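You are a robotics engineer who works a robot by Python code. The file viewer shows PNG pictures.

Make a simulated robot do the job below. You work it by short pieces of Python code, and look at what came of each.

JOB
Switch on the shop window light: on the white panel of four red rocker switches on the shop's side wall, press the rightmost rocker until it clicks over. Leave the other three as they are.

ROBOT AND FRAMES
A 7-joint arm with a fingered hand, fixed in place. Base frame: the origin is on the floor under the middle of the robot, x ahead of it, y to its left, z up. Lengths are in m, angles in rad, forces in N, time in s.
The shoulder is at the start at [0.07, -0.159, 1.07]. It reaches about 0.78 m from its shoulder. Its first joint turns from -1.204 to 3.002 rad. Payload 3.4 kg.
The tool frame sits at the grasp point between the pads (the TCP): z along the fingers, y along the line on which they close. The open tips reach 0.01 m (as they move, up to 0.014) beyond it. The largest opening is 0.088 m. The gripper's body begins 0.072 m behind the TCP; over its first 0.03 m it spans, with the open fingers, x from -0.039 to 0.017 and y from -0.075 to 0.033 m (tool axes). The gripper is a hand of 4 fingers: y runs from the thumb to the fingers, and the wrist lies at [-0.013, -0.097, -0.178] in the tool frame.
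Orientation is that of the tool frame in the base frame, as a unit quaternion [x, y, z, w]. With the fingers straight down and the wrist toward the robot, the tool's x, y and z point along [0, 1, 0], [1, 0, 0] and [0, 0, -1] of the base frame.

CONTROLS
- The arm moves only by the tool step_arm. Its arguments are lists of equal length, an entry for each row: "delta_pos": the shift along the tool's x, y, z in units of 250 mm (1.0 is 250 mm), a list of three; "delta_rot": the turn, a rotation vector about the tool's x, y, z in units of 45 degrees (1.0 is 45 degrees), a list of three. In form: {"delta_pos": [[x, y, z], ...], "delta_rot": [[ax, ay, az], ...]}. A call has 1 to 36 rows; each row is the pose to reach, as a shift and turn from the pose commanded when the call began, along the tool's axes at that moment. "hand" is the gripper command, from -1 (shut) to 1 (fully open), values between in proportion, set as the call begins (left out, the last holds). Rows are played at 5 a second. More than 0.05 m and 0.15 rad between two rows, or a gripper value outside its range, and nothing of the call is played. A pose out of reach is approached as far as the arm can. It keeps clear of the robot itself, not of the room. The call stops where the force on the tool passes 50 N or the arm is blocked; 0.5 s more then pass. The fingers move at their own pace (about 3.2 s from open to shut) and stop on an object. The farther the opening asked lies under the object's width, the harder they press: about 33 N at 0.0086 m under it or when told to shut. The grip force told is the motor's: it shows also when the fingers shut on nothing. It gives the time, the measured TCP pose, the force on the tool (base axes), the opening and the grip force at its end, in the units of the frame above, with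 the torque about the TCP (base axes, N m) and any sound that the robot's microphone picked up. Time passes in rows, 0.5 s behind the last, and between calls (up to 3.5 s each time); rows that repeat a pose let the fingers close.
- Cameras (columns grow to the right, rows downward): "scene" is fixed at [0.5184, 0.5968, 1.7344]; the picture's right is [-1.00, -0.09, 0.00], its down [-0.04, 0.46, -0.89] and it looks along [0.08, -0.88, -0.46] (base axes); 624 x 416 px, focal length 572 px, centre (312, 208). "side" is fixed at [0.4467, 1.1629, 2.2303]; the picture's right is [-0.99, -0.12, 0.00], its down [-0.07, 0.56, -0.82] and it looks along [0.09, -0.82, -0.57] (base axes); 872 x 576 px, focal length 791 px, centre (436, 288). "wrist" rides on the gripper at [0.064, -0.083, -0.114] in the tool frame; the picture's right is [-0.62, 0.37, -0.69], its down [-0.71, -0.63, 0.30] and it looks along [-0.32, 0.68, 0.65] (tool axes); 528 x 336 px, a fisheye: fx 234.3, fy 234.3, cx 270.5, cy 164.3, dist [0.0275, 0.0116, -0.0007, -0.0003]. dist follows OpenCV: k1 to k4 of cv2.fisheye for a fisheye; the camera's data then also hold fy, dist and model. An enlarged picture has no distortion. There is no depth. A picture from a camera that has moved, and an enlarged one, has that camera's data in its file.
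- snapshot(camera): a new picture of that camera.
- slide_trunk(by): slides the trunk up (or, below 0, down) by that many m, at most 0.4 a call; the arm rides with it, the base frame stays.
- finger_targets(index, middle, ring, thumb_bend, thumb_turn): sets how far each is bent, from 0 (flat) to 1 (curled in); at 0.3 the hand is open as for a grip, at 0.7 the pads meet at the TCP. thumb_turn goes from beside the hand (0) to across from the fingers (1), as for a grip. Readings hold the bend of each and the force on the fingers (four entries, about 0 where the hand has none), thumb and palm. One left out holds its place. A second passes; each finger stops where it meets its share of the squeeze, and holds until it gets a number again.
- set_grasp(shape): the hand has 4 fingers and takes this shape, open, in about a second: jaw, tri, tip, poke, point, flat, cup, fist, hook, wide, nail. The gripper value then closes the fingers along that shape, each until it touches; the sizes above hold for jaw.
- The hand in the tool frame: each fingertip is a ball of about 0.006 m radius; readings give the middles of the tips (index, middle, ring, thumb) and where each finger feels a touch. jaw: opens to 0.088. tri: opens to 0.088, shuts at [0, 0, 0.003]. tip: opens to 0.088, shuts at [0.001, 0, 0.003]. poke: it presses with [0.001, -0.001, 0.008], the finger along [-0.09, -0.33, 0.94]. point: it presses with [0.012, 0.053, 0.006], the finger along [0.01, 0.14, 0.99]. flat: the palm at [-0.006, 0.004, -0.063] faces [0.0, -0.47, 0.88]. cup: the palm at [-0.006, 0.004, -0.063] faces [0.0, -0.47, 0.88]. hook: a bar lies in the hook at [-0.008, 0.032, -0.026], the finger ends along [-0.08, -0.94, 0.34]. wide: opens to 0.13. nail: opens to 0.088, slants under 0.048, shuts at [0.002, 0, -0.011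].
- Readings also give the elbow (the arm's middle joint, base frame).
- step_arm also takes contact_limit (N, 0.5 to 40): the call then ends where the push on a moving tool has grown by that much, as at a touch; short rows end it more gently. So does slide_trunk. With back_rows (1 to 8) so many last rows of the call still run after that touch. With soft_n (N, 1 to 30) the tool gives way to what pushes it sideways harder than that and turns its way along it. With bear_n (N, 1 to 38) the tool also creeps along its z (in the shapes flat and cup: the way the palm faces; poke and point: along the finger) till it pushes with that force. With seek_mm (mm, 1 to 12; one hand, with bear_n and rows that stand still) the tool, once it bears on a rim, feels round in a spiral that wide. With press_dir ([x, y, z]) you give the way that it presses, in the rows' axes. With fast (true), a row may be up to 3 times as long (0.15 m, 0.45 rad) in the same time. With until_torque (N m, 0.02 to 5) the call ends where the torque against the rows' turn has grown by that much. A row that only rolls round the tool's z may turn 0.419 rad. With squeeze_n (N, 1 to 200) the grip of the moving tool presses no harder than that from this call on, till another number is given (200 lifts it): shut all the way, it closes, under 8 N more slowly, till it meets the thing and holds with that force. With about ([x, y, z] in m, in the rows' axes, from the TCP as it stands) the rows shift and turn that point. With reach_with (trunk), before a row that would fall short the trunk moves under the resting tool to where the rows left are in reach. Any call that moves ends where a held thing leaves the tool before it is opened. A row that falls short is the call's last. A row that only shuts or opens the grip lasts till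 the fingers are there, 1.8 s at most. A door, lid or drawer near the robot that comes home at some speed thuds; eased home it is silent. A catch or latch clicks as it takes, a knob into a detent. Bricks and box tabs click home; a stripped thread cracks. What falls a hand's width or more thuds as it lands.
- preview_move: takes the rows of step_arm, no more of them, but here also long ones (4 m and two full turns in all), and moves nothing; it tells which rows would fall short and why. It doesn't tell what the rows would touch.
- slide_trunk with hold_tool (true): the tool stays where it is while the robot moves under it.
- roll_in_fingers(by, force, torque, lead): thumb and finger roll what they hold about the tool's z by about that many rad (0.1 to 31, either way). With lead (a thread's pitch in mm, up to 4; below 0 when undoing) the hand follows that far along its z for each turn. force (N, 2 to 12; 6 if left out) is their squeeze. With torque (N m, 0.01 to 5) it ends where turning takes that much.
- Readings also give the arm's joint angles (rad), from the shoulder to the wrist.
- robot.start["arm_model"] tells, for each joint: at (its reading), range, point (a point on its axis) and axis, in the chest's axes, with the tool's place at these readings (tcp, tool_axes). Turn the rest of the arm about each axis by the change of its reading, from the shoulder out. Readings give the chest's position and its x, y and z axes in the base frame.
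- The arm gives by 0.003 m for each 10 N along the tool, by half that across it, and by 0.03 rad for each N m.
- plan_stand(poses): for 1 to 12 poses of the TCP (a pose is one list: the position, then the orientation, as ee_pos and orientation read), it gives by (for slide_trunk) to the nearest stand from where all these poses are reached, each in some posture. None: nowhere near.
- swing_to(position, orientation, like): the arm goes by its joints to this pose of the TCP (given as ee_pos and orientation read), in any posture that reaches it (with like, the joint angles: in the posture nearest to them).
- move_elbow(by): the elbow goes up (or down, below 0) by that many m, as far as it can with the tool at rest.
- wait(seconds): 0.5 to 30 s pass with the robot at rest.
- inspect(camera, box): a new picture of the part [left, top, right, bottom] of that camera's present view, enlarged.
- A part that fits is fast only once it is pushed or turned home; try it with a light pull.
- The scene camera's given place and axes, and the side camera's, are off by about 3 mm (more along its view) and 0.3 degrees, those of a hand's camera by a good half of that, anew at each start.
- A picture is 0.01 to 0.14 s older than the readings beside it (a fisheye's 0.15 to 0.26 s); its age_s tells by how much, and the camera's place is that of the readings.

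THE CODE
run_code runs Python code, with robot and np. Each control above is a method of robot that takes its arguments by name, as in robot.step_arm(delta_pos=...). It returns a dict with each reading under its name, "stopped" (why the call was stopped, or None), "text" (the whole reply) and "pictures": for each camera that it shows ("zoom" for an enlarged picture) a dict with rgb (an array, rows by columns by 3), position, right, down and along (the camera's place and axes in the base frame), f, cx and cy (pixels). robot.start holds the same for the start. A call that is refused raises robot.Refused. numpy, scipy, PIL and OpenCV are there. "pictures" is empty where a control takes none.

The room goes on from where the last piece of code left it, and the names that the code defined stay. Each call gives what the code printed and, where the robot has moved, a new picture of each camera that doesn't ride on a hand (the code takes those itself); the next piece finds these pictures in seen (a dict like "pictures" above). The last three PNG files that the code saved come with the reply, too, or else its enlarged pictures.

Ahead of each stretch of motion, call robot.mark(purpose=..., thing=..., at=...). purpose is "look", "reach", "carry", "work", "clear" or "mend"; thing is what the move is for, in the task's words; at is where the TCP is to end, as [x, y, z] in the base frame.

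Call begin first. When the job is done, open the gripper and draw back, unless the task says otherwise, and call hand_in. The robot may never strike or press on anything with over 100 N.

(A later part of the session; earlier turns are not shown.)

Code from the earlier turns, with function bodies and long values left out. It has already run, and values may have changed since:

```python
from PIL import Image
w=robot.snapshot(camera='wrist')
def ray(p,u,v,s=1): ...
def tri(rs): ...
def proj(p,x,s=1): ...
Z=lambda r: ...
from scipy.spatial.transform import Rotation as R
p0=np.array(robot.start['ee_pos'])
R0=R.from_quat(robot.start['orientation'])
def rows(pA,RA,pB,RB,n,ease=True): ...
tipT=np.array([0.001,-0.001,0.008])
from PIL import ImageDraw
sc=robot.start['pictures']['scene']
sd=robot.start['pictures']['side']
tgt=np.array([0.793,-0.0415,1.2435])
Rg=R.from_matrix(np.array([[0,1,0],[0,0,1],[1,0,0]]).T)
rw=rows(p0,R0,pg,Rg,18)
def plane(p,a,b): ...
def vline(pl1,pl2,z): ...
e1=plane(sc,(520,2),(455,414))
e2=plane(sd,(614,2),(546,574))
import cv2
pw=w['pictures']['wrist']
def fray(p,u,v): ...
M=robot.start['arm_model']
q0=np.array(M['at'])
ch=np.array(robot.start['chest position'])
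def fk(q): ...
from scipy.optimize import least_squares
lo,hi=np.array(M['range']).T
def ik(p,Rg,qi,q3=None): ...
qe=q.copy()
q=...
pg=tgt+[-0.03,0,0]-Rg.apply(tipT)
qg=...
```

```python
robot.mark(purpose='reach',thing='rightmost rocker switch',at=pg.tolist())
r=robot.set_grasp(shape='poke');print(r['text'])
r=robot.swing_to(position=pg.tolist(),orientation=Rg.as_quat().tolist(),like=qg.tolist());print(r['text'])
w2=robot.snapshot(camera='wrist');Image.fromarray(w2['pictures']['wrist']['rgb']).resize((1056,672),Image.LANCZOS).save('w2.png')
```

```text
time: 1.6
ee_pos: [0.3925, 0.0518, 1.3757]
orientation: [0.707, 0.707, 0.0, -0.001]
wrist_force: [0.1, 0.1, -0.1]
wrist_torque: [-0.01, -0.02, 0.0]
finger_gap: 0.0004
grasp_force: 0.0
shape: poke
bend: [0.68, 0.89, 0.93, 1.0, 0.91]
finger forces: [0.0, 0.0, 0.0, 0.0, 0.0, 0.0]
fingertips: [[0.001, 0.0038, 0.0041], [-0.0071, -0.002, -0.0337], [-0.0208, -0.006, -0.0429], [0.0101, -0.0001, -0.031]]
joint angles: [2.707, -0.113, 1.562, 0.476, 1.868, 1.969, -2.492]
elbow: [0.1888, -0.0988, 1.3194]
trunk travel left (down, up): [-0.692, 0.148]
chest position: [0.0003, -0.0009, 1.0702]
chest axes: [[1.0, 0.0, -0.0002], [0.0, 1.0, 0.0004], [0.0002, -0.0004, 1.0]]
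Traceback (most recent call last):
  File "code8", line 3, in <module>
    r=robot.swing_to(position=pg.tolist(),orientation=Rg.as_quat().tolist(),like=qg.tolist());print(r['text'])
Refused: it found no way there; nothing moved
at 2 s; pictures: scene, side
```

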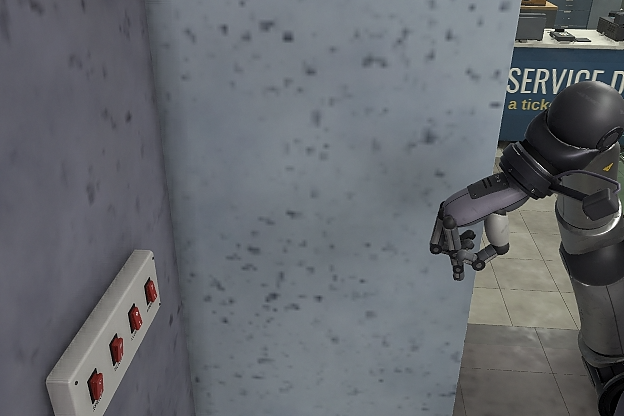

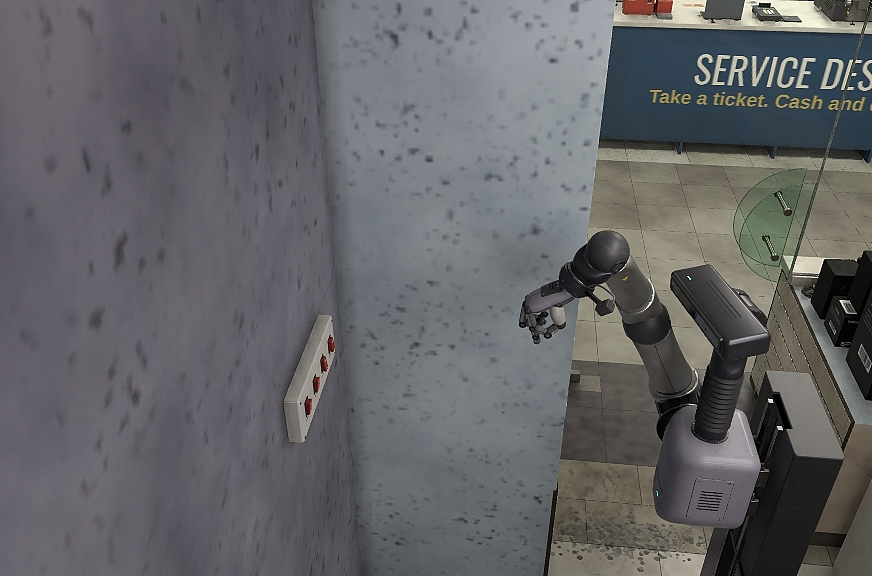

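```python
for off in (0.0,-0.02,-0.03,-0.04,-0.05,-0.06,-0.08,-0.1,-0.15):
    p=tgt+[off,0,0]-Rg.apply(tipT)
    print(off,robot.plan_stand(poses=[p.tolist()+Rg.as_quat().tolist()])['text'])
```

```text
0.0 by: None
-0.02 by: 0.1
-0.03 by: 0.1
-0.04 by: 0.1
-0.05 by: 0.1
-0.06 by: 0.1
-0.08 by: 0.1
-0.1 by: 0.0
-0.15 by: 0.0
at 2 s; pictures: scene, side
```

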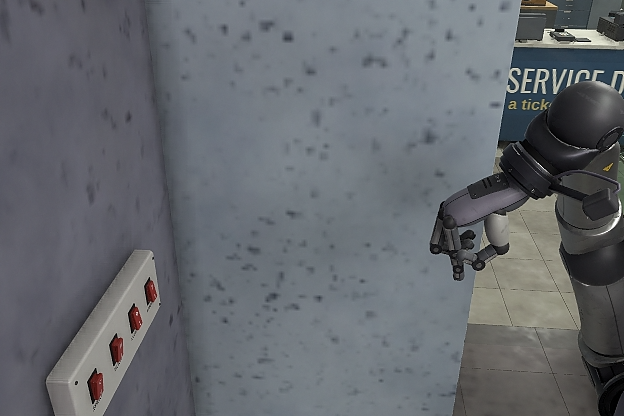

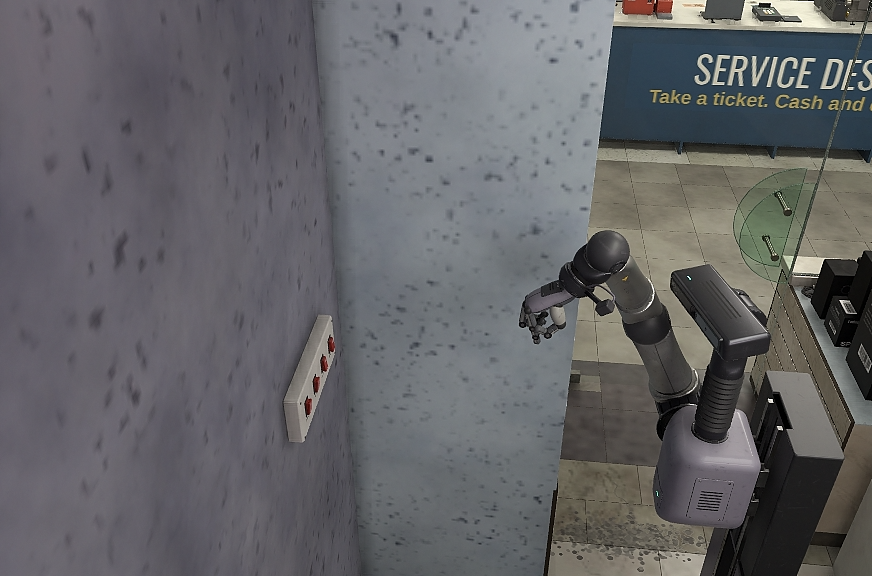

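```python
def ps(p,Rr):return robot.plan_stand(poses=[list(map(float,p))+Rr.as_quat().tolist()])['text'][4:]
print('inside right wall',ps([0.5,-0.33,1.245],Rg),' free',ps([0.5,0.0,1.245],Rg))
for name,rv in (('pitch down 10',[0,10,0]),('pitch down 20',[0,20,0]),('pitch up 10',[0,-10,0]),('yaw right 10',[0,0,-10]),('yaw left 10',[0,0,10]),('roll+20',[20,0,0]),('roll-20',[-20,0,0])):
    Rr=R.from_rotvec(np.radians(rv))*Rg
    print(name,[ps(tgt+[off,0,0]-Rr.apply(tipT),Rr) for off in (0.008,0,-0.015,-0.03,-0.05,-0.08)])
```

```text
inside right wall 0.0  free 0.0
pitch down 10 ['0.1', '0.1', '0.1', '0.1', '0.1', '0.1']
pitch down 20 ['0.1', '0.1', '0.1', '0.1', '0.1', '0.1']
pitch up 10 ['None', 'None', 'None', '0.0', '0.0', '0.0']
yaw right 10 ['None', 'None', '0.1', '0.1', '0.1', '0.1']
yaw left 10 ['None', 'None', '0.1', '0.1', '0.1', '0.1']
roll+20 ['None', 'None', '0.1', '0.1', '0.1', '0.1']
roll-20 ['None', '0.1', '0.1', '0.1', '0.1', '0.1']
at 2 s; pictures: scene, side
```

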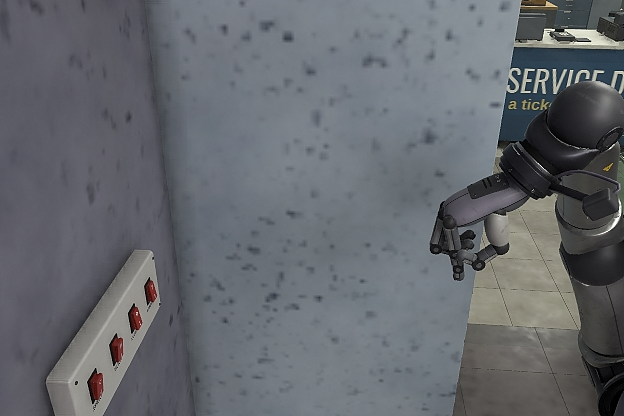

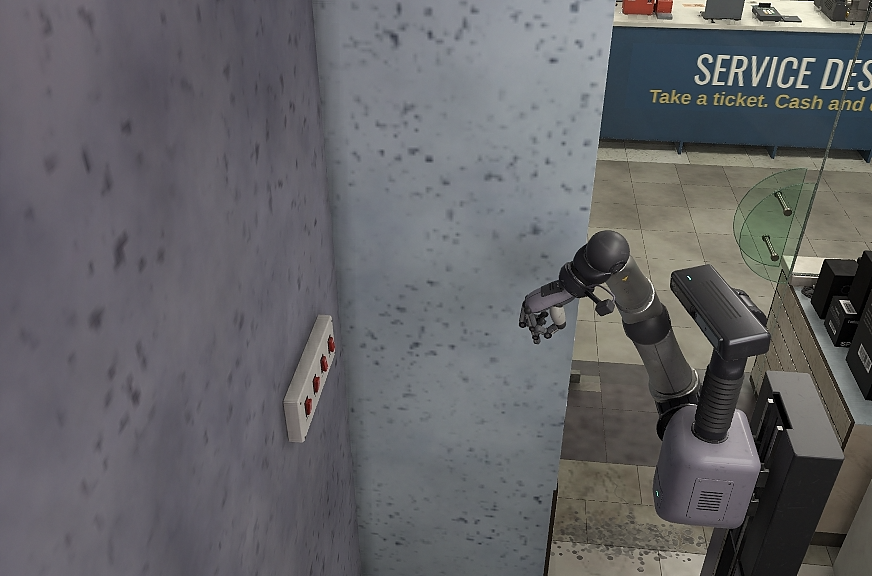

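```python
def camd(q):
    x,Rr,pts=fk(q);cpos=x+Rr.apply([0.064,-0.083,-0.114])
    a_,b_=pts[4],pts[5];t=np.clip((cpos-a_)@(b_-a_)/((b_-a_)@(b_-a_)),0,1);return np.linalg.norm(cpos-a_-t*(b_-a_))
print([round(float(camd(q0+(qg-q0)*s)),3) for s in np.linspace(0,1,16)])
for name,rv in (('level',[0,0,0]),('down10',[0,10,0]),('down10 yawR10',[0,10,-10]),('down15 yawR15',[0,15,-15])):
    Rr=R.from_rotvec(np.radians(rv))*Rg
    for off in (0.01,0,-0.02,-0.04,-0.08):
        p=tgt+[off,0,0]-Rr.apply(tipT);q=qe.copy();out=[]
        for q3 in (2.3,1.9,1.5,1.1,0.7,0.3):
            q,e=ik(p,Rr,q,q3);out.append(round(float(fk(q)[2][3][1]),3))
        print(name,off,'q4',q[3].round(2),'err',round(e,4),'elbow y',out)
e_=robot.inspect(camera='side',box=[570,220,730,420]);Image.fromarray(Z(e_)['rgb']).save('e.png');print(Z(e_)['f'])
```

```text
[0.101, 0.101, 0.101, 0.101, 0.101, 0.101, 0.101, 0.101, 0.101, 0.101, 0.101, 0.101, 0.101, 0.101, 0.101, 0.101]
level 0.01 q4 0.62 err 0.0 elbow y [-0.152, -0.164, -0.167, -0.161, -0.145, -0.123]
level 0 q4 0.76 err 0.0 elbow y [-0.166, -0.182, -0.186, -0.178, -0.157, -0.128]
level -0.02 q4 0.97 err 0.0 elbow y [-0.187, -0.209, -0.214, -0.203, -0.175, -0.133]
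level -0.04 q4 1.13 err 0.0 elbow y [-0.203, -0.229, -0.235, -0.222, -0.189, -0.137]
level -0.08 q4 1.4 err 0.0 elbow y [-0.229, -0.26, -0.266, -0.252, -0.212, -0.141]
down10 0.01 q4 0.73 err 0.0 elbow y [-0.163, -0.179, -0.183, -0.175, -0.155, -0.127]
down10 0 q4 0.85 err 0.0 elbow y [-0.175, -0.194, -0.198, -0.189, -0.165, -0.13]
down10 -0.02 q4 1.03 err 0.0 elbow y [-0.194, -0.217, -0.222, -0.211, -0.181, -0.135]
down10 -0.04 q4 1.18 err 0.0 elbow y [-0.209, -0.235, -0.241, -0.228, -0.194, -0.138]
down10 -0.08 q4 1.44 err 0.0 elbow y [-0.233, -0.264, -0.271, -0.256, -0.215, -0.142]
down10 yawR10 0.01 q4 0.62 err 0.0 elbow y [-0.134, -0.147, -0.15, -0.143, -0.128, -0.105]
down10 yawR10 0 q4 0.76 err 0.0 elbow y [-0.147, -0.164, -0.168, -0.159, -0.139, -0.109]
down10 yawR10 -0.02 q4 0.96 err 0.0 elbow y [-0.167, -0.189, -0.195, -0.183, -0.155, -0.113]
down10 yawR10 -0.04 q4 1.12 err 0.0 elbow y [-0.182, -0.209, -0.215, -0.202, -0.167, -0.115]
down10 yawR10 -0.08 q4 1.38 err 0.0 elbow y [-0.205, -0.238, -0.245, -0.229, -0.187, -0.115]
down15 yawR15 0.01 q4 0.5 err 0.0 elbow y [-0.113, -0.122, -0.124, -0.119, -0.108, -0.093]
down15 yawR15 0 q4 0.67 err 0.0 elbow y [-0.13, -0.144, -0.147, -0.14, -0.122, -0.097]
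down15 yawR15 -0.02 q4 0.89 err 0.0 elbow y [-0.151, -0.172, -0.177, -0.166, -0.14, -0.101]
down15 yawR15 -0.04 q4 1.06 err 0.0 elbow y [-0.166, -0.192, -0.198, -0.185, -0.152, -0.103]
down15 yawR15 -0.08 q4 1.33 err 0.0 elbow y [-0.189, -0.222, -0.229, -0.213, -0.171, -0.102]
2278.9
at 2 s; pictures: e.png
```

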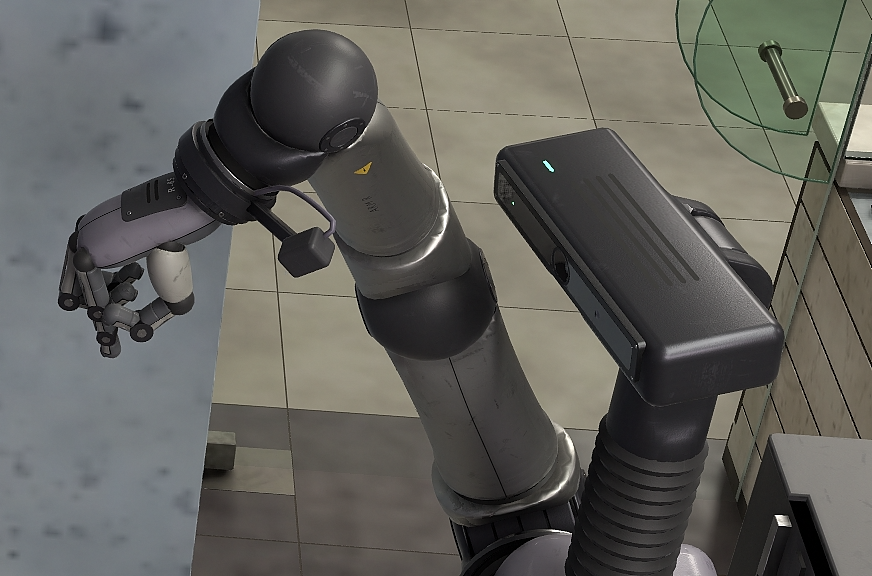

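```python
wf=robot.inspect(camera='wrist',box=[110,190,230,320]);Image.fromarray(Z(wf)['rgb']).resize((1056,1056),Image.LANCZOS).save('wf.png');print(Z(wf)['rgb'].shape)
ball=np.array([0.001,0.0038,0.0041]);wT=np.array([-0.013,-0.097,-0.178]);sh=np.array([0.07,-0.159,1.07]);fd=np.array([-0.09,-0.33,0.94])
def pose(off,Rr,t=None):return (tgt if t is None else t)+[off-0.006,0,0]-Rr.apply(ball)
res=[]
for roll in range(0,61,5):
  for pit in range(0,21,2):
    for yaw in range(-16,17,2):
        Rr=R.from_euler('xyz',[roll,pit,yaw],degrees=True)*Rg
        wr=pose(0.01,Rr)+Rr.apply(wT);d=np.linalg.norm(wr-sh)
        ang=np.degrees(np.arccos(Rr.apply(fd)[0]))
        if d<0.566:res.append((round(wr[1],3),round(ang,1),roll,pit,yaw,round(d,3)))
for lim in (22,26,30,34):print(lim,sorted([x for x in res if x[1]<lim])[-2:])
```

```text
(528, 528, 3)
22 [(np.float64(-0.024), np.float64(21.0), 25, 0, 4, np.float64(0.565)), (np.float64(-0.02), np.float64(21.9), 20, 2, 0, np.float64(0.565))]
26 [(np.float64(-0.01), np.float64(24.4), 30, 4, 2, np.float64(0.565)), (np.float64(-0.008), np.float64(25.2), 35, 4, 4, np.float64(0.565))]
30 [(np.float64(-0.0), np.float64(29.8), 55, 4, 10, np.float64(0.566)), (np.float64(-0.0), np.float64(29.9), 45, 8, 6, np.float64(0.566))]
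34 [(np.float64(-0.0), np.float64(29.8), 55, 4, 10, np.float64(0.566)), (np.float64(-0.0), np.float64(29.9), 45, 8, 6, np.float64(0.566))]
at 2 s; pictures: wf.png
```

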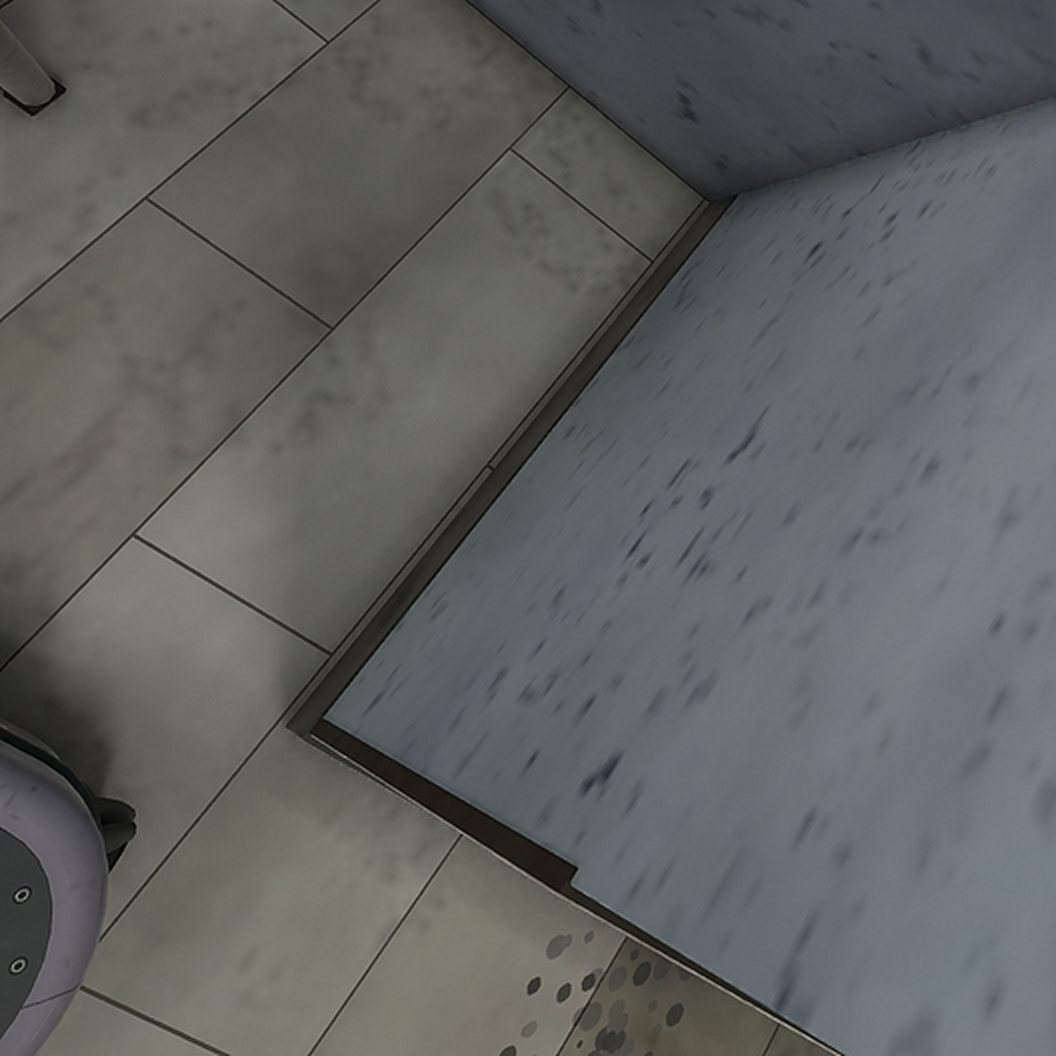

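```python
for uv in ((710,202),(286,727)):
    o,d=ray(Z(wf),*uv,2);print('floor',(o-d*o[2]/d[2]).round(3))
o,d=ray(Z(wf),1040,101,2);print('corner',(o+d*(0.83-o[0])/d[0]).round(3))
o,d=ray(Z(wf),860,1050,2);print('edge ray',o,d)
Rp=R.from_euler('xyz',[30,4,2],degrees=True)*Rg
pS=pose(-0.025,Rp);print('standoff',pS)
def arc(pA,RA,pB,RB,n):
    wA=pA+RA.apply(wT)-sh;wB=pB+RB.apply(wT)-sh;rA,rB=np.linalg.norm(wA),np.linalg.norm(wB)
    ax=np.cross(wA,wB);an=np.arctan2(np.linalg.norm(ax),wA@wB);ax/=np.linalg.norm(ax)
    t=np.arange(1,n+1)/n;s=t-np.sin(2*np.pi*t)/(2*np.pi)*0.6;dr=(RA.inv()*RB).as_rotvec();out=[]
    for k in s:
        Rr=RA*R.from_rotvec(dr*k);wr=sh+R.from_rotvec(ax*an*k).apply(wA)/rA*(rA+(rB-rA)*k)
        out.append((wr-Rr.apply(wT),Rr))
    return out
def torows(pA,RA,L):
    return dict(delta_pos=[(RA.inv().apply(p-pA)/.25).tolist() for p,_ in L],delta_rot=[((RA.inv()*Rr).as_rotvec()/(np.pi/4)).tolist() for _,Rr in L])
L=arc(p0,R0,pS,Rp,20);q=q0.copy();pp,Rq=p0,R0
for p,Rr in L:
    q,e=ik(p,Rr,q);pts=fk(q)[2];u=pts[5]-pts[1];u/=np.linalg.norm(u);cc=pts[1]+u*((pts[3]-pts[1])@u);rad=np.linalg.norm(pts[3]-cc)
    print(p.round(3),'step',np.linalg.norm(p-pp).round(3),round((Rq.inv()*Rr).magnitude(),3),q.round(2),round(e,4),'elbow',pts[3].round(3),'worst y',(cc[1]-rad*np.sqrt(1-u[1]**2)).round(3));pp,Rq=p,Rr
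print(robot.preview_move(**torows(p0,R0,L+[(pose(o,Rp),Rp) for o in (-0.01,0,0.005,0.01,0.013)]))['text'])
```

```text
floor [ 0.83  -0.246  0.   ]
floor [ 0.293 -0.246  0.   ]
corner [ 0.83  -0.249  0.629]
edge ray [0.3087 0.1165 1.4884] [-0.00661061 -0.56567484 -0.82460189]
standoff [ 0.75761212 -0.04061862  1.24000434]
[0.407 0.053 1.373] step 0.015 0.032 [ 2.69 -0.1   1.55  0.51  1.85  1.92 -2.48] 0.0 elbow [ 0.191 -0.103  1.318] worst y -0.103
[0.423 0.054 1.371] step 0.016 0.037 [ 2.67 -0.09  1.54  0.52  1.83  1.87 -2.47] 0.0 elbow [ 0.196 -0.105  1.316] worst y -0.105
[0.443 0.056 1.367] step 0.02 0.045 [ 2.65 -0.08  1.53  0.55  1.81  1.81 -2.45] 0.0 elbow [ 0.202 -0.108  1.313] worst y -0.108
[0.467 0.057 1.363] step 0.025 0.057 [ 2.62 -0.07  1.51  0.57  1.78  1.73 -2.43] 0.0 elbow [ 0.21  -0.111  1.31 ] worst y -0.111
[0.496 0.058 1.358] step 0.03 0.071 [ 2.58 -0.06  1.48  0.6   1.74  1.63 -2.39] 0.0 elbow [ 0.219 -0.115  1.305] worst y -0.115
[0.529 0.058 1.352] step 0.034 0.086 [ 2.54 -0.04  1.45  0.63  1.69  1.52 -2.35] 0.0 elbow [ 0.229 -0.119  1.299] worst y -0.119
[0.566 0.057 1.345] step 0.037 0.099 [ 2.5  -0.03  1.41  0.67  1.62  1.39 -2.28] 0.0 elbow [ 0.241 -0.123  1.291] worst y -0.124
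[0.603 0.055 1.337] step 0.039 0.111 [ 2.45 -0.01  1.36  0.71  1.54  1.25 -2.19] 0.0 elbow [ 0.253 -0.128  1.282] worst y -0.13
[0.64  0.05  1.328] step 0.038 0.12 [ 2.4   0.    1.3   0.74  1.44  1.11 -2.07] 0.0 elbow [ 0.264 -0.133  1.273] worst y -0.136
[0.673 0.043 1.318] step 0.035 0.124 [ 2.36  0.02  1.23  0.78  1.31  0.98 -1.9 ] 0.0 elbow [ 0.274 -0.137  1.263] worst y -0.142
[0.701 0.034 1.308] step 0.031 0.124 [ 2.32  0.03  1.16  0.81  1.14  0.88 -1.7 ] 0.0 elbow [ 0.283 -0.141  1.253] worst y -0.149
[0.722 0.024 1.298] step 0.026 0.12 [ 2.28  0.04  1.09  0.85  0.95  0.83 -1.46] 0.0 elbow [ 0.292 -0.145  1.243] worst y -0.156
[0.738 0.013 1.288] step 0.022 0.111 [ 2.24  0.05  1.04  0.87  0.74  0.82 -1.22] 0.0 elbow [ 0.299 -0.149  1.233] worst y -0.163
[0.748 0.002 1.278] step 0.018 0.099 [ 2.2   0.06  1.    0.9   0.56  0.85 -1.02] 0.0 elbow [ 0.306 -0.153  1.223] worst y -0.169
[ 0.754 -0.009  1.269] step 0.015 0.086 [ 2.16  0.07  0.98  0.92  0.42  0.9  -0.86] 0.0 elbow [ 0.312 -0.156  1.214] worst y -0.174
[ 0.758 -0.017  1.261] step 0.012 0.071 [ 2.14  0.08  0.95  0.93  0.31  0.95 -0.74] 0.0 elbow [ 0.316 -0.159  1.207] worst y -0.179
[ 0.759 -0.025  1.254] step 0.01 0.057 [ 2.11  0.09  0.93  0.95  0.24  1.   -0.66] 0.0 elbow [ 0.319 -0.161  1.201] worst y -0.183
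[ 0.759 -0.031  1.249] step 0.008 0.045 [ 2.09  0.09  0.92  0.96  0.18  1.04 -0.59] 0.0 elbow [ 0.322 -0.163  1.196] worst y -0.186
[ 0.758 -0.036  1.244] step 0.007 0.037 [ 2.08  0.1   0.91  0.97  0.14  1.08 -0.54] 0.0 elbow [ 0.324 -0.164  1.192] worst y -0.188
[ 0.758 -0.041  1.24 ] step 0.006 0.032 [ 2.07  0.1   0.9   0.97  0.11  1.12 -0.5 ] 0.0 elbow [ 0.325 -0.166  1.188] worst y -0.19
every row is in reach
fingertips at the last pose, as now bent (base frame): [[0.8, -0.041, 1.244], [0.761, -0.046, 1.238], [0.753, -0.057, 1.228], [0.765, -0.033, 1.248]]
at 2 s; pictures: scene, side
```

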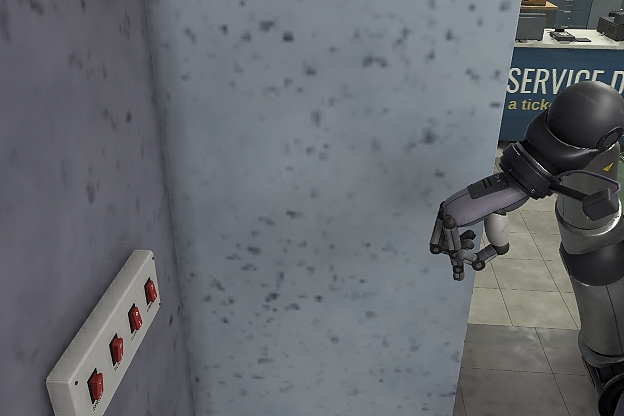

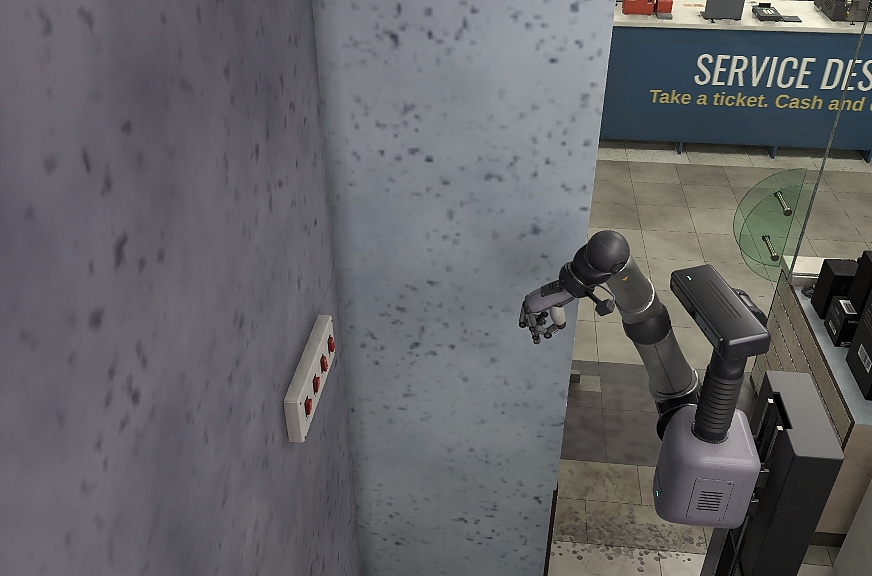

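```python
Rs=R.from_euler('xyz',[30,4,-3],degrees=True)*Rg
pS=pose(-0.025,Rs)
L=arc(p0,R0,pS,Rs,20);rw=torows(p0,R0,L)
print(max(p[0] for p,_ in L))
t=robot.preview_move(**rw)['text'];print(t)
if t.startswith('every row'):
    robot.mark(purpose='reach',thing='rightmost rocker switch',at=pS.tolist())
    r=robot.step_arm(**rw);print(r['text'],r['stopped'])
    w2=robot.snapshot(camera='wrist');Image.fromarray(w2['pictures']['wrist']['rgb']).resize((1056,672),Image.LANCZOS).save('w2.png')
```

```text
0.7589982911537824
every row is in reach
fingertips at the last pose, as now bent (base frame): [[0.762, -0.041, 1.244], [0.723, -0.043, 1.238], [0.713, -0.052, 1.228], [0.728, -0.03, 1.248]]
time: 6.8
ee_pos: [0.7591, -0.0397, 1.2397]
orientation: [0.641, 0.349, 0.582, 0.358]
wrist_force: [0.4, -0.2, -0.2]
wrist_torque: [-0.01, -0.02, 0.01]
finger_gap: 0.0004
grasp_force: 0.1
shape: poke
bend: [0.71, 0.93, 0.95, 1.0, 1.0]
finger forces: [0.0, 0.0, 0.0, 0.1, 0.1, 0.1]
fingertips: [[0.0028, 0.0017, 0.0031], [-0.0064, -0.003, -0.0386], [-0.0213, -0.0058, -0.0457], [0.0056, -0.003, -0.0344]]
joint angles: [2.1, -0.012, 0.738, 0.892, 0.295, 1.152, -0.492]
elbow: [0.3206, -0.1352, 1.1913]
joints allow a turn about the tool's z of: [0.698, -2.793]
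trunk travel left (down, up): [-0.692, 0.148]
chest position: [0.0011, 0.0001, 1.0693]
chest axes: [[1.0, 0.0, -0.001], [0.0, 1.0, 0.0005], [0.001, -0.0005, 1.0]] None
at 7 s; pictures: scene, side, w2.png
```

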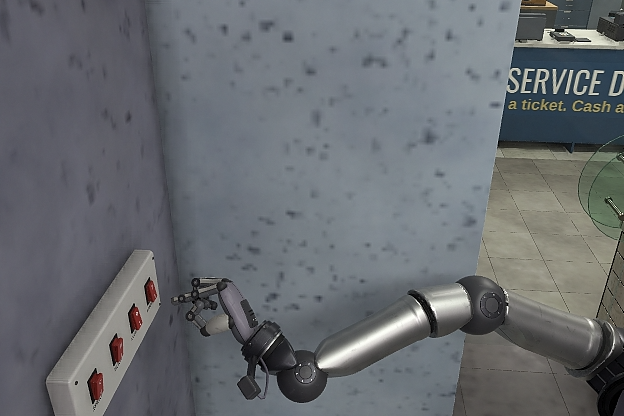

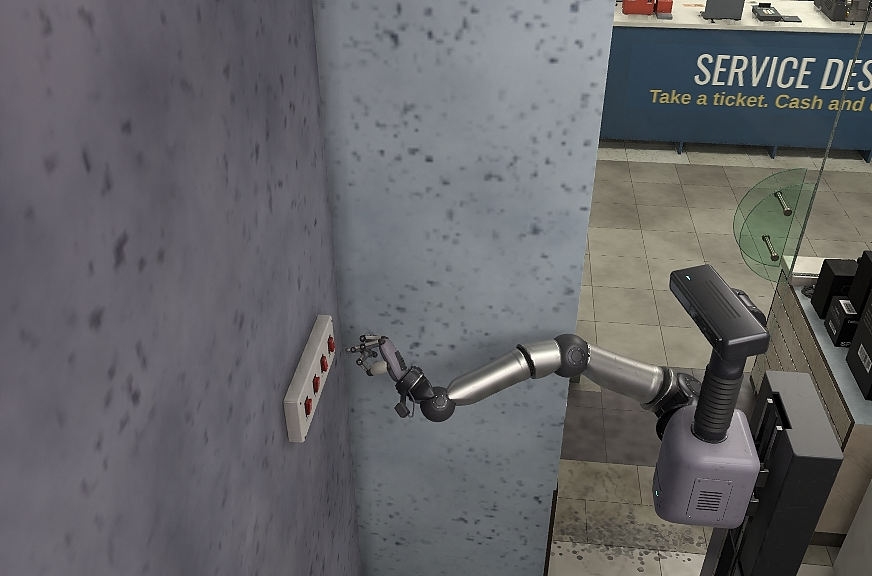

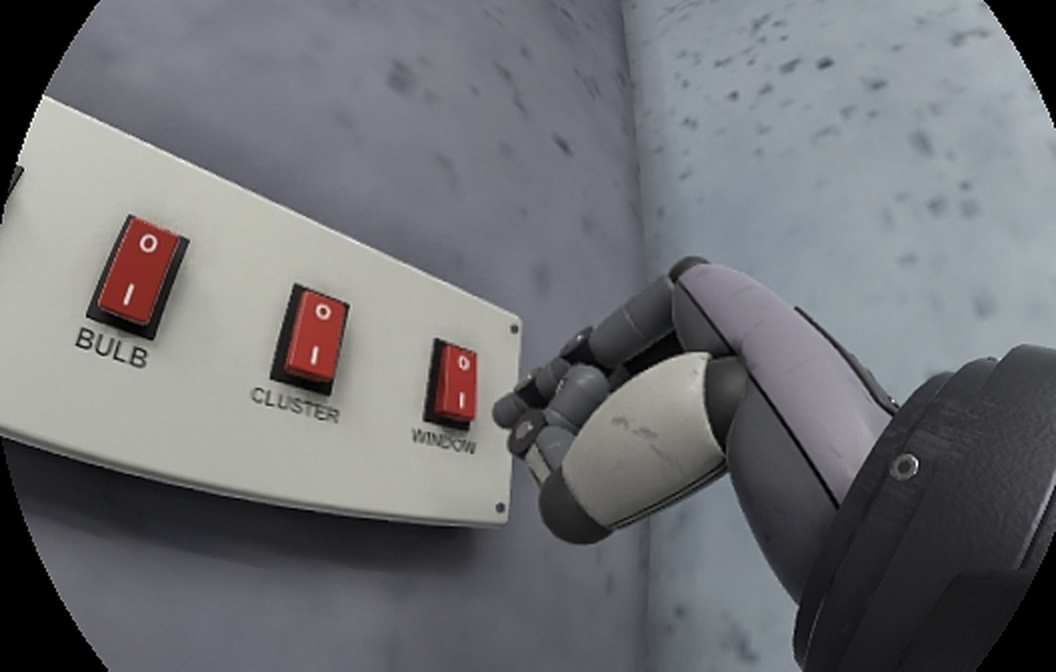

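```python
c3=robot.inspect(camera='wrist',box=[200,155,290,245])
a3=robot.inspect(camera='scene',box=[130,262,220,322])
b3=robot.inspect(camera='side',box=[310,322,385,372])
p1=np.array(r['ee_pos']);R1=R.from_quat(r['orientation']);ballN=np.array(c3.get('fingertips',r['fingertips'])[0]);bx=p1+R1.apply(ballN);print(ballN,bx)
for n,rr in (('c3',c3),('a3',a3),('b3',b3)):
    p=Z(rr);im=Image.fromarray(p['rgb']);im=im.resize((im.width*2,im.height*2),Image.LANCZOS);d=ImageDraw.Draw(im)
    u=proj(p,bx,2);rad=0.006*p['f']*2/((bx-p['position'])@p['along'])
    d.ellipse([u[0]-rad,u[1]-rad,u[0]+rad,u[1]+rad],outline=(0,255,0));v=proj(p,tgt,2);d.ellipse([v[0]-3,v[1]-3,v[0]+3,v[1]+3],outline=(0,255,255));print(n,u.round(),rad,v.round())
    im.save(n+'.png')
```

```text
[0.0028 0.0017 0.0031] [ 0.76246113 -0.03829265  1.24235748]
c3 [604. 534.] 100.2399094782984 [341. 582.]
a3 [676. 558.] 58.89139955838602 [392. 515.]
b3 [878. 603.] 69.55363617426305 [538. 544.]
at 7 s; pictures: c3.png, a3.png, b3.png
```

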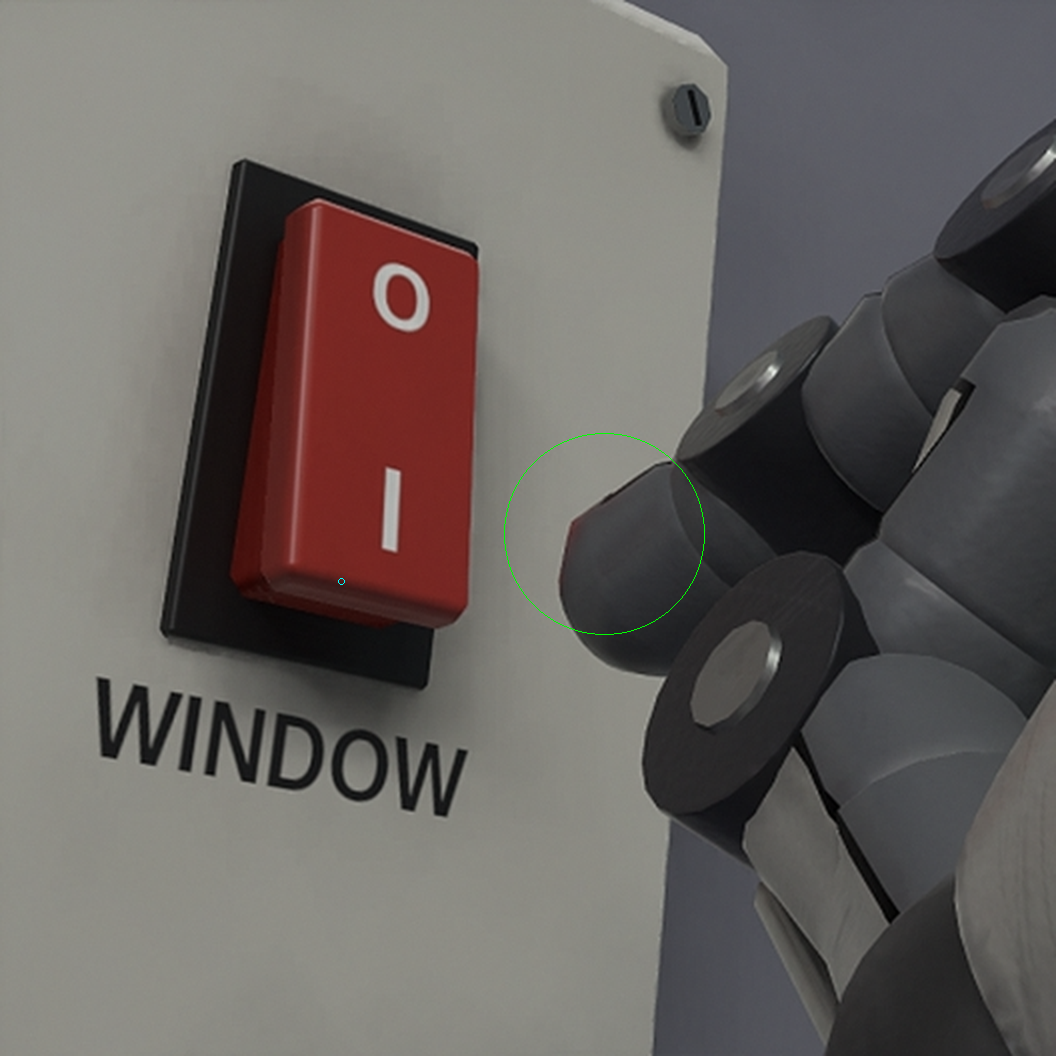

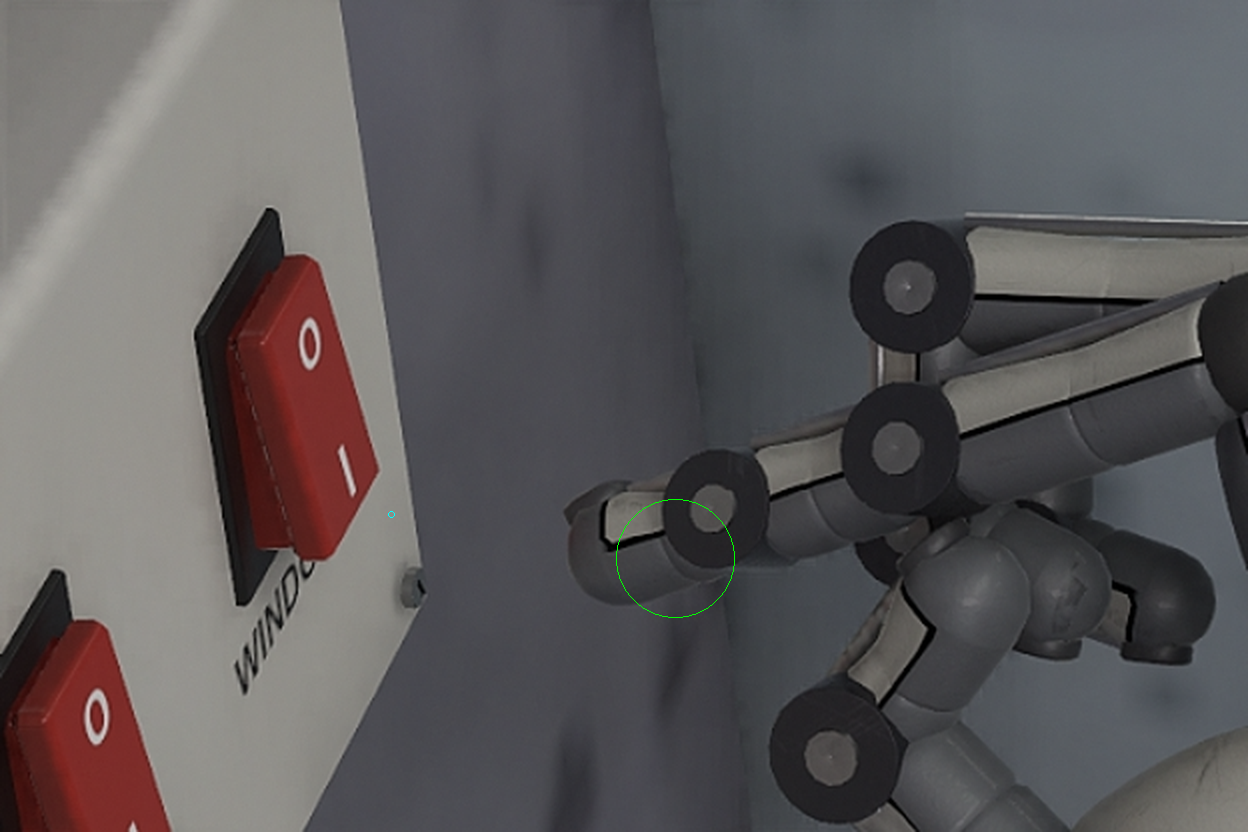

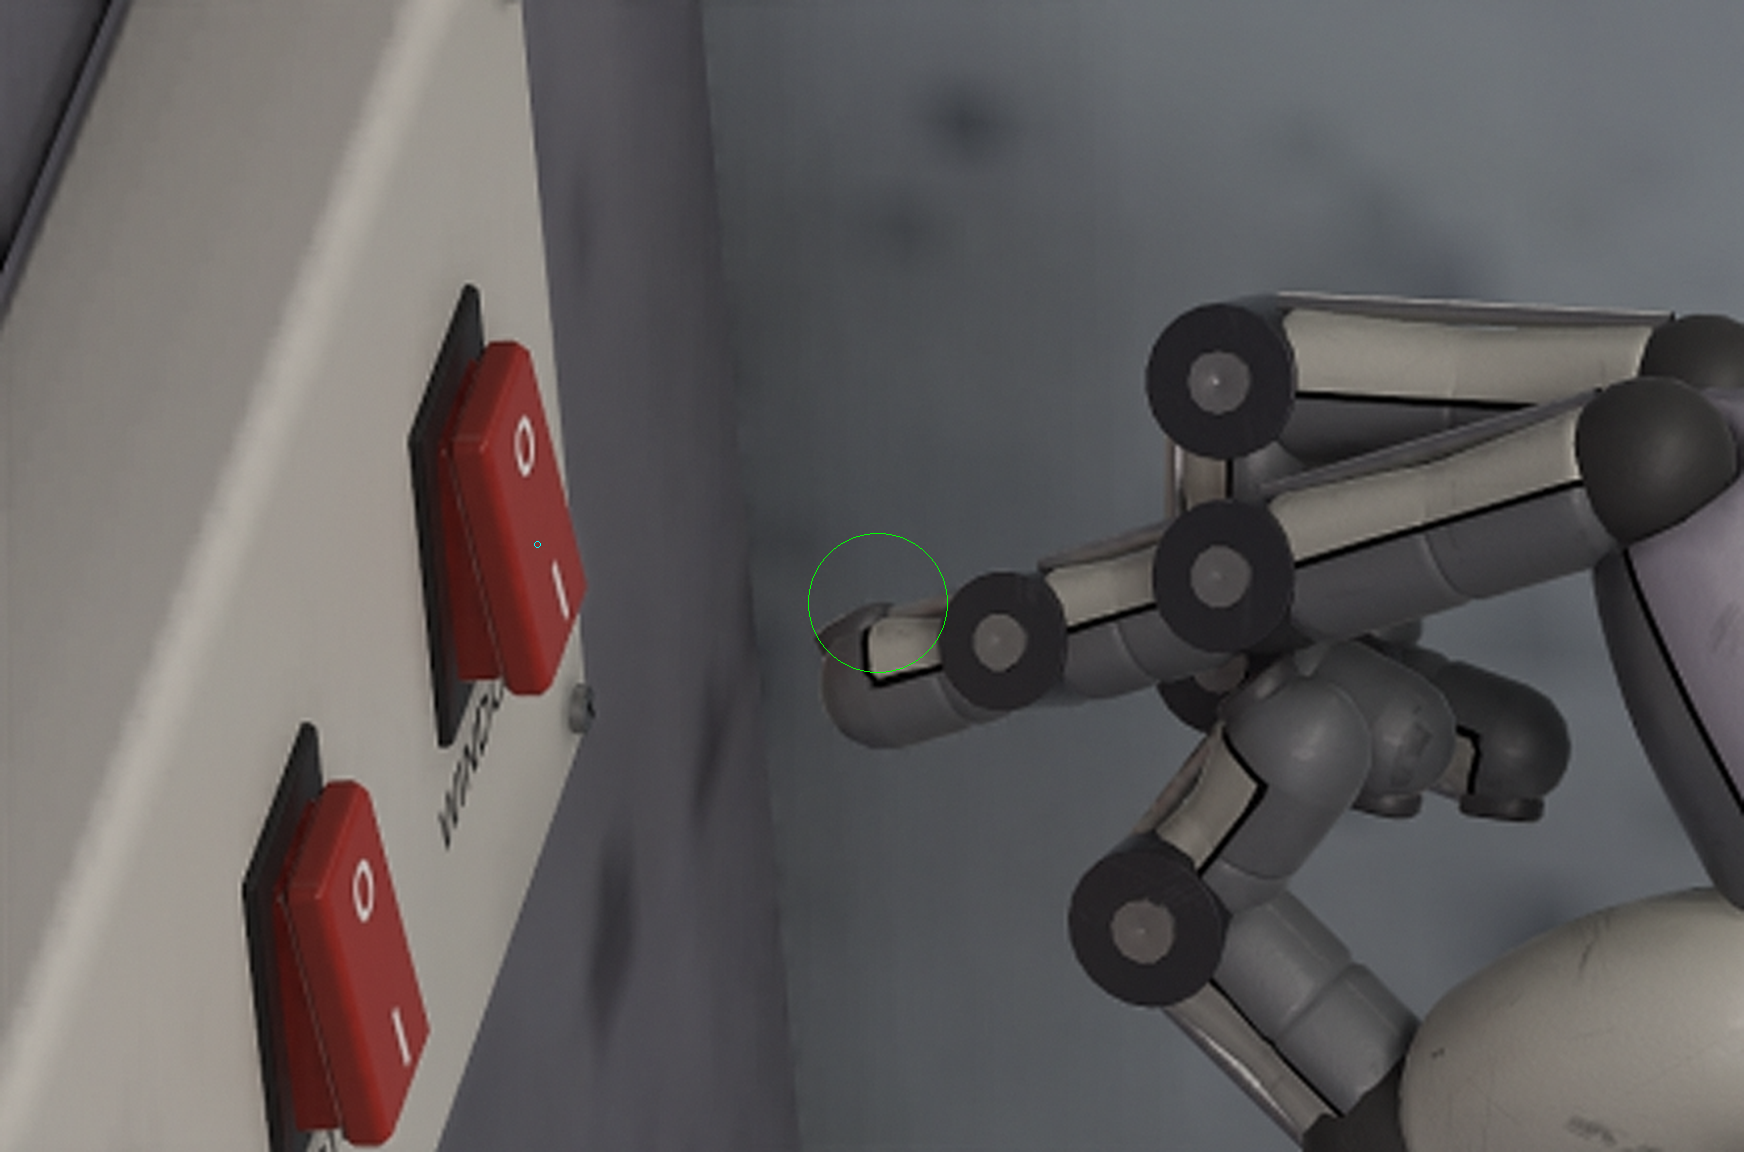

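```python
T,e1=tri([ray(Z(c3),655,580,2),ray(Z(a3),622,550,2),ray(Z(b3),886,685,2)])
I,e2=tri([ray(Z(c3),391,510,2),ray(Z(a3),347,471,2),ray(Z(b3),561,590,2)])
O,e3=tri([ray(Z(c3),401,297,2),ray(Z(a3),310,344,2),ray(Z(b3),525,446,2)])
print(T,e1,I,e2,O,I-T)
Ireal=bx+(I-T);print(Ireal)
ball=ballN;aim=Ireal+[0,0,-0.0003]
def Ry(y):return R.from_euler('xyz',[30,4,y],degrees=True)*Rg
Lp=[(pose(o,Ry(y),aim),Ry(y)) for o,y in ((-0.012,0),(-0.006,3),(0,3),(0.004,3),(0.008,3),(0.012,3))]
print(robot.preview_move(**torows(pS,Rs,Lp))['text'])
print(pS-p1,(Rs.inv()*R1).as_rotvec())
```

```text
[ 0.76395632 -0.03935417  1.23898433] [np.float64(3.7), np.float64(5.5), np.float64(5.4)] [ 0.79202896 -0.03979578  1.24688165] [np.float64(3.8), np.float64(5.3), np.float64(5.7)] [ 0.79381051 -0.03963566  1.26260899] [ 0.02807264 -0.00044161  0.00789732]
[ 0.79053377 -0.03873427  1.2502548 ]
every row is in reach
fingertips at the last pose, as now bent (base frame): [[0.797, -0.038, 1.249], [0.755, -0.046, 1.244], [0.748, -0.057, 1.235], [0.76, -0.036, 1.25]]
[-0.00139437 -0.00053955  0.00030434] [-0.00367755  0.0015153  -0.00281156]
at 7 s; pictures: scene, side
```

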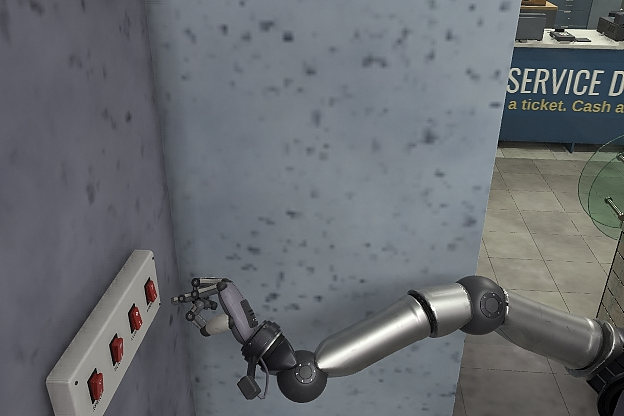

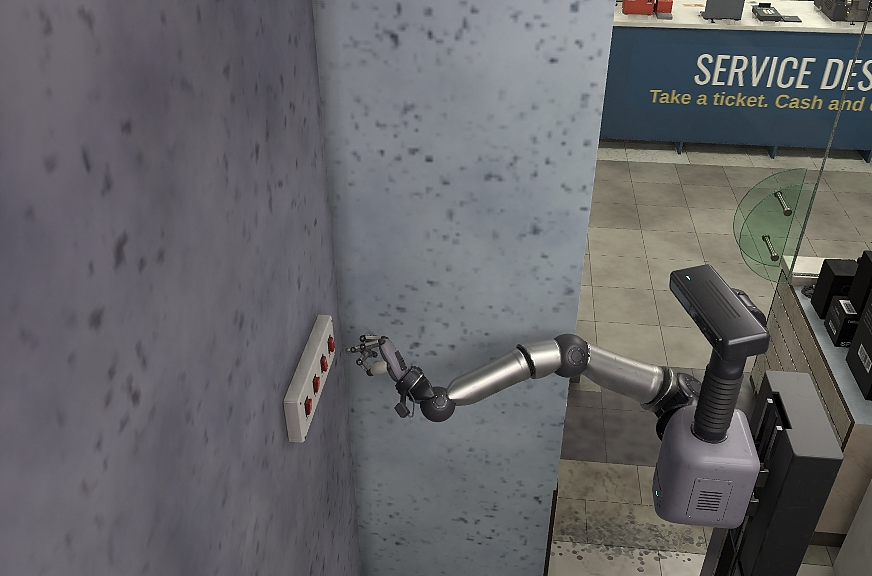

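```python
aim=Ireal+[0,0,-0.0013]+(pS-p1)
steps=[(-0.018,-1.5,-0.004),(-0.014,0,-0.0015),(-0.010,1.2,0),(-0.006,2,0),(-0.003,2,0),(-0.001,2,0)]+[(o,2,0) for o in np.arange(0.0005,0.0085,0.0013)]
Lp=[(pose(o,Ry(y),aim+[0,0,dz]),Ry(y)) for o,y,dz in steps]
robot.mark(purpose='work',thing='rightmost rocker switch',at=pose(0.003,Ry(2),aim).tolist())
r=robot.step_arm(**torows(pS,Rs,Lp),contact_limit=9);print(r['text'],r['stopped'])
def shots():
    for n,cam,box in (('c4','wrist',[190,150,290,250]),('a4','scene',[110,255,220,340]),('b4','side',[270,305,390,445])):
        Image.fromarray(Z(robot.inspect(camera=cam,box=box))['rgb']).save(n+'.png')
shots()
```

```text
time: 10.2
ee_pos: [0.7822, -0.0405, 1.2488]
orientation: [0.627, 0.374, 0.598, 0.332]
wrist_force: [-6.0, -1.3, -2.0]
wrist_torque: [-0.04, -0.02, -0.01]
finger_gap: 0.0004
grasp_force: 0.0
shape: poke
bend: [0.71, 0.93, 0.95, 1.0, 1.0]
finger forces: [6.2, 0.0, 0.0, 0.1, 0.1, 0.0]
fingertips: [[0.0013, -0.0009, 0.0015], [-0.0064, -0.003, -0.0386], [-0.0213, -0.0058, -0.0457], [0.0056, -0.003, -0.0344]]
touch: [[0.0044, 0.0022, 0.0097], -, -, -]
joint angles: [2.021, -0.051, 0.73, 0.668, 0.255, 0.949, -0.454]
elbow: [0.3311, -0.1234, 1.1715]
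joints allow a turn about the tool's z of: [0.349, -1.92]
trunk travel left (down, up): [-0.692, 0.148]
chest position: [-0.0004, -0.0015, 1.0685]
chest axes: [[1.0, 0.0001, 0.0005], [-0.0001, 1.0, 0.0011], [-0.0005, -0.0011, 1.0]]
heard: click
stopped in row 13: the force on the tool changed by as much as was asked; the commanded pose now lies on the row's line, as far along as the tool got stopped in row 13: the force on the tool changed by as much as was asked; the commanded pose now lies on the row's line, as far along as the tool got
at 10 s; pictures: scene, side, c4.png, a4.png, b4.png
```

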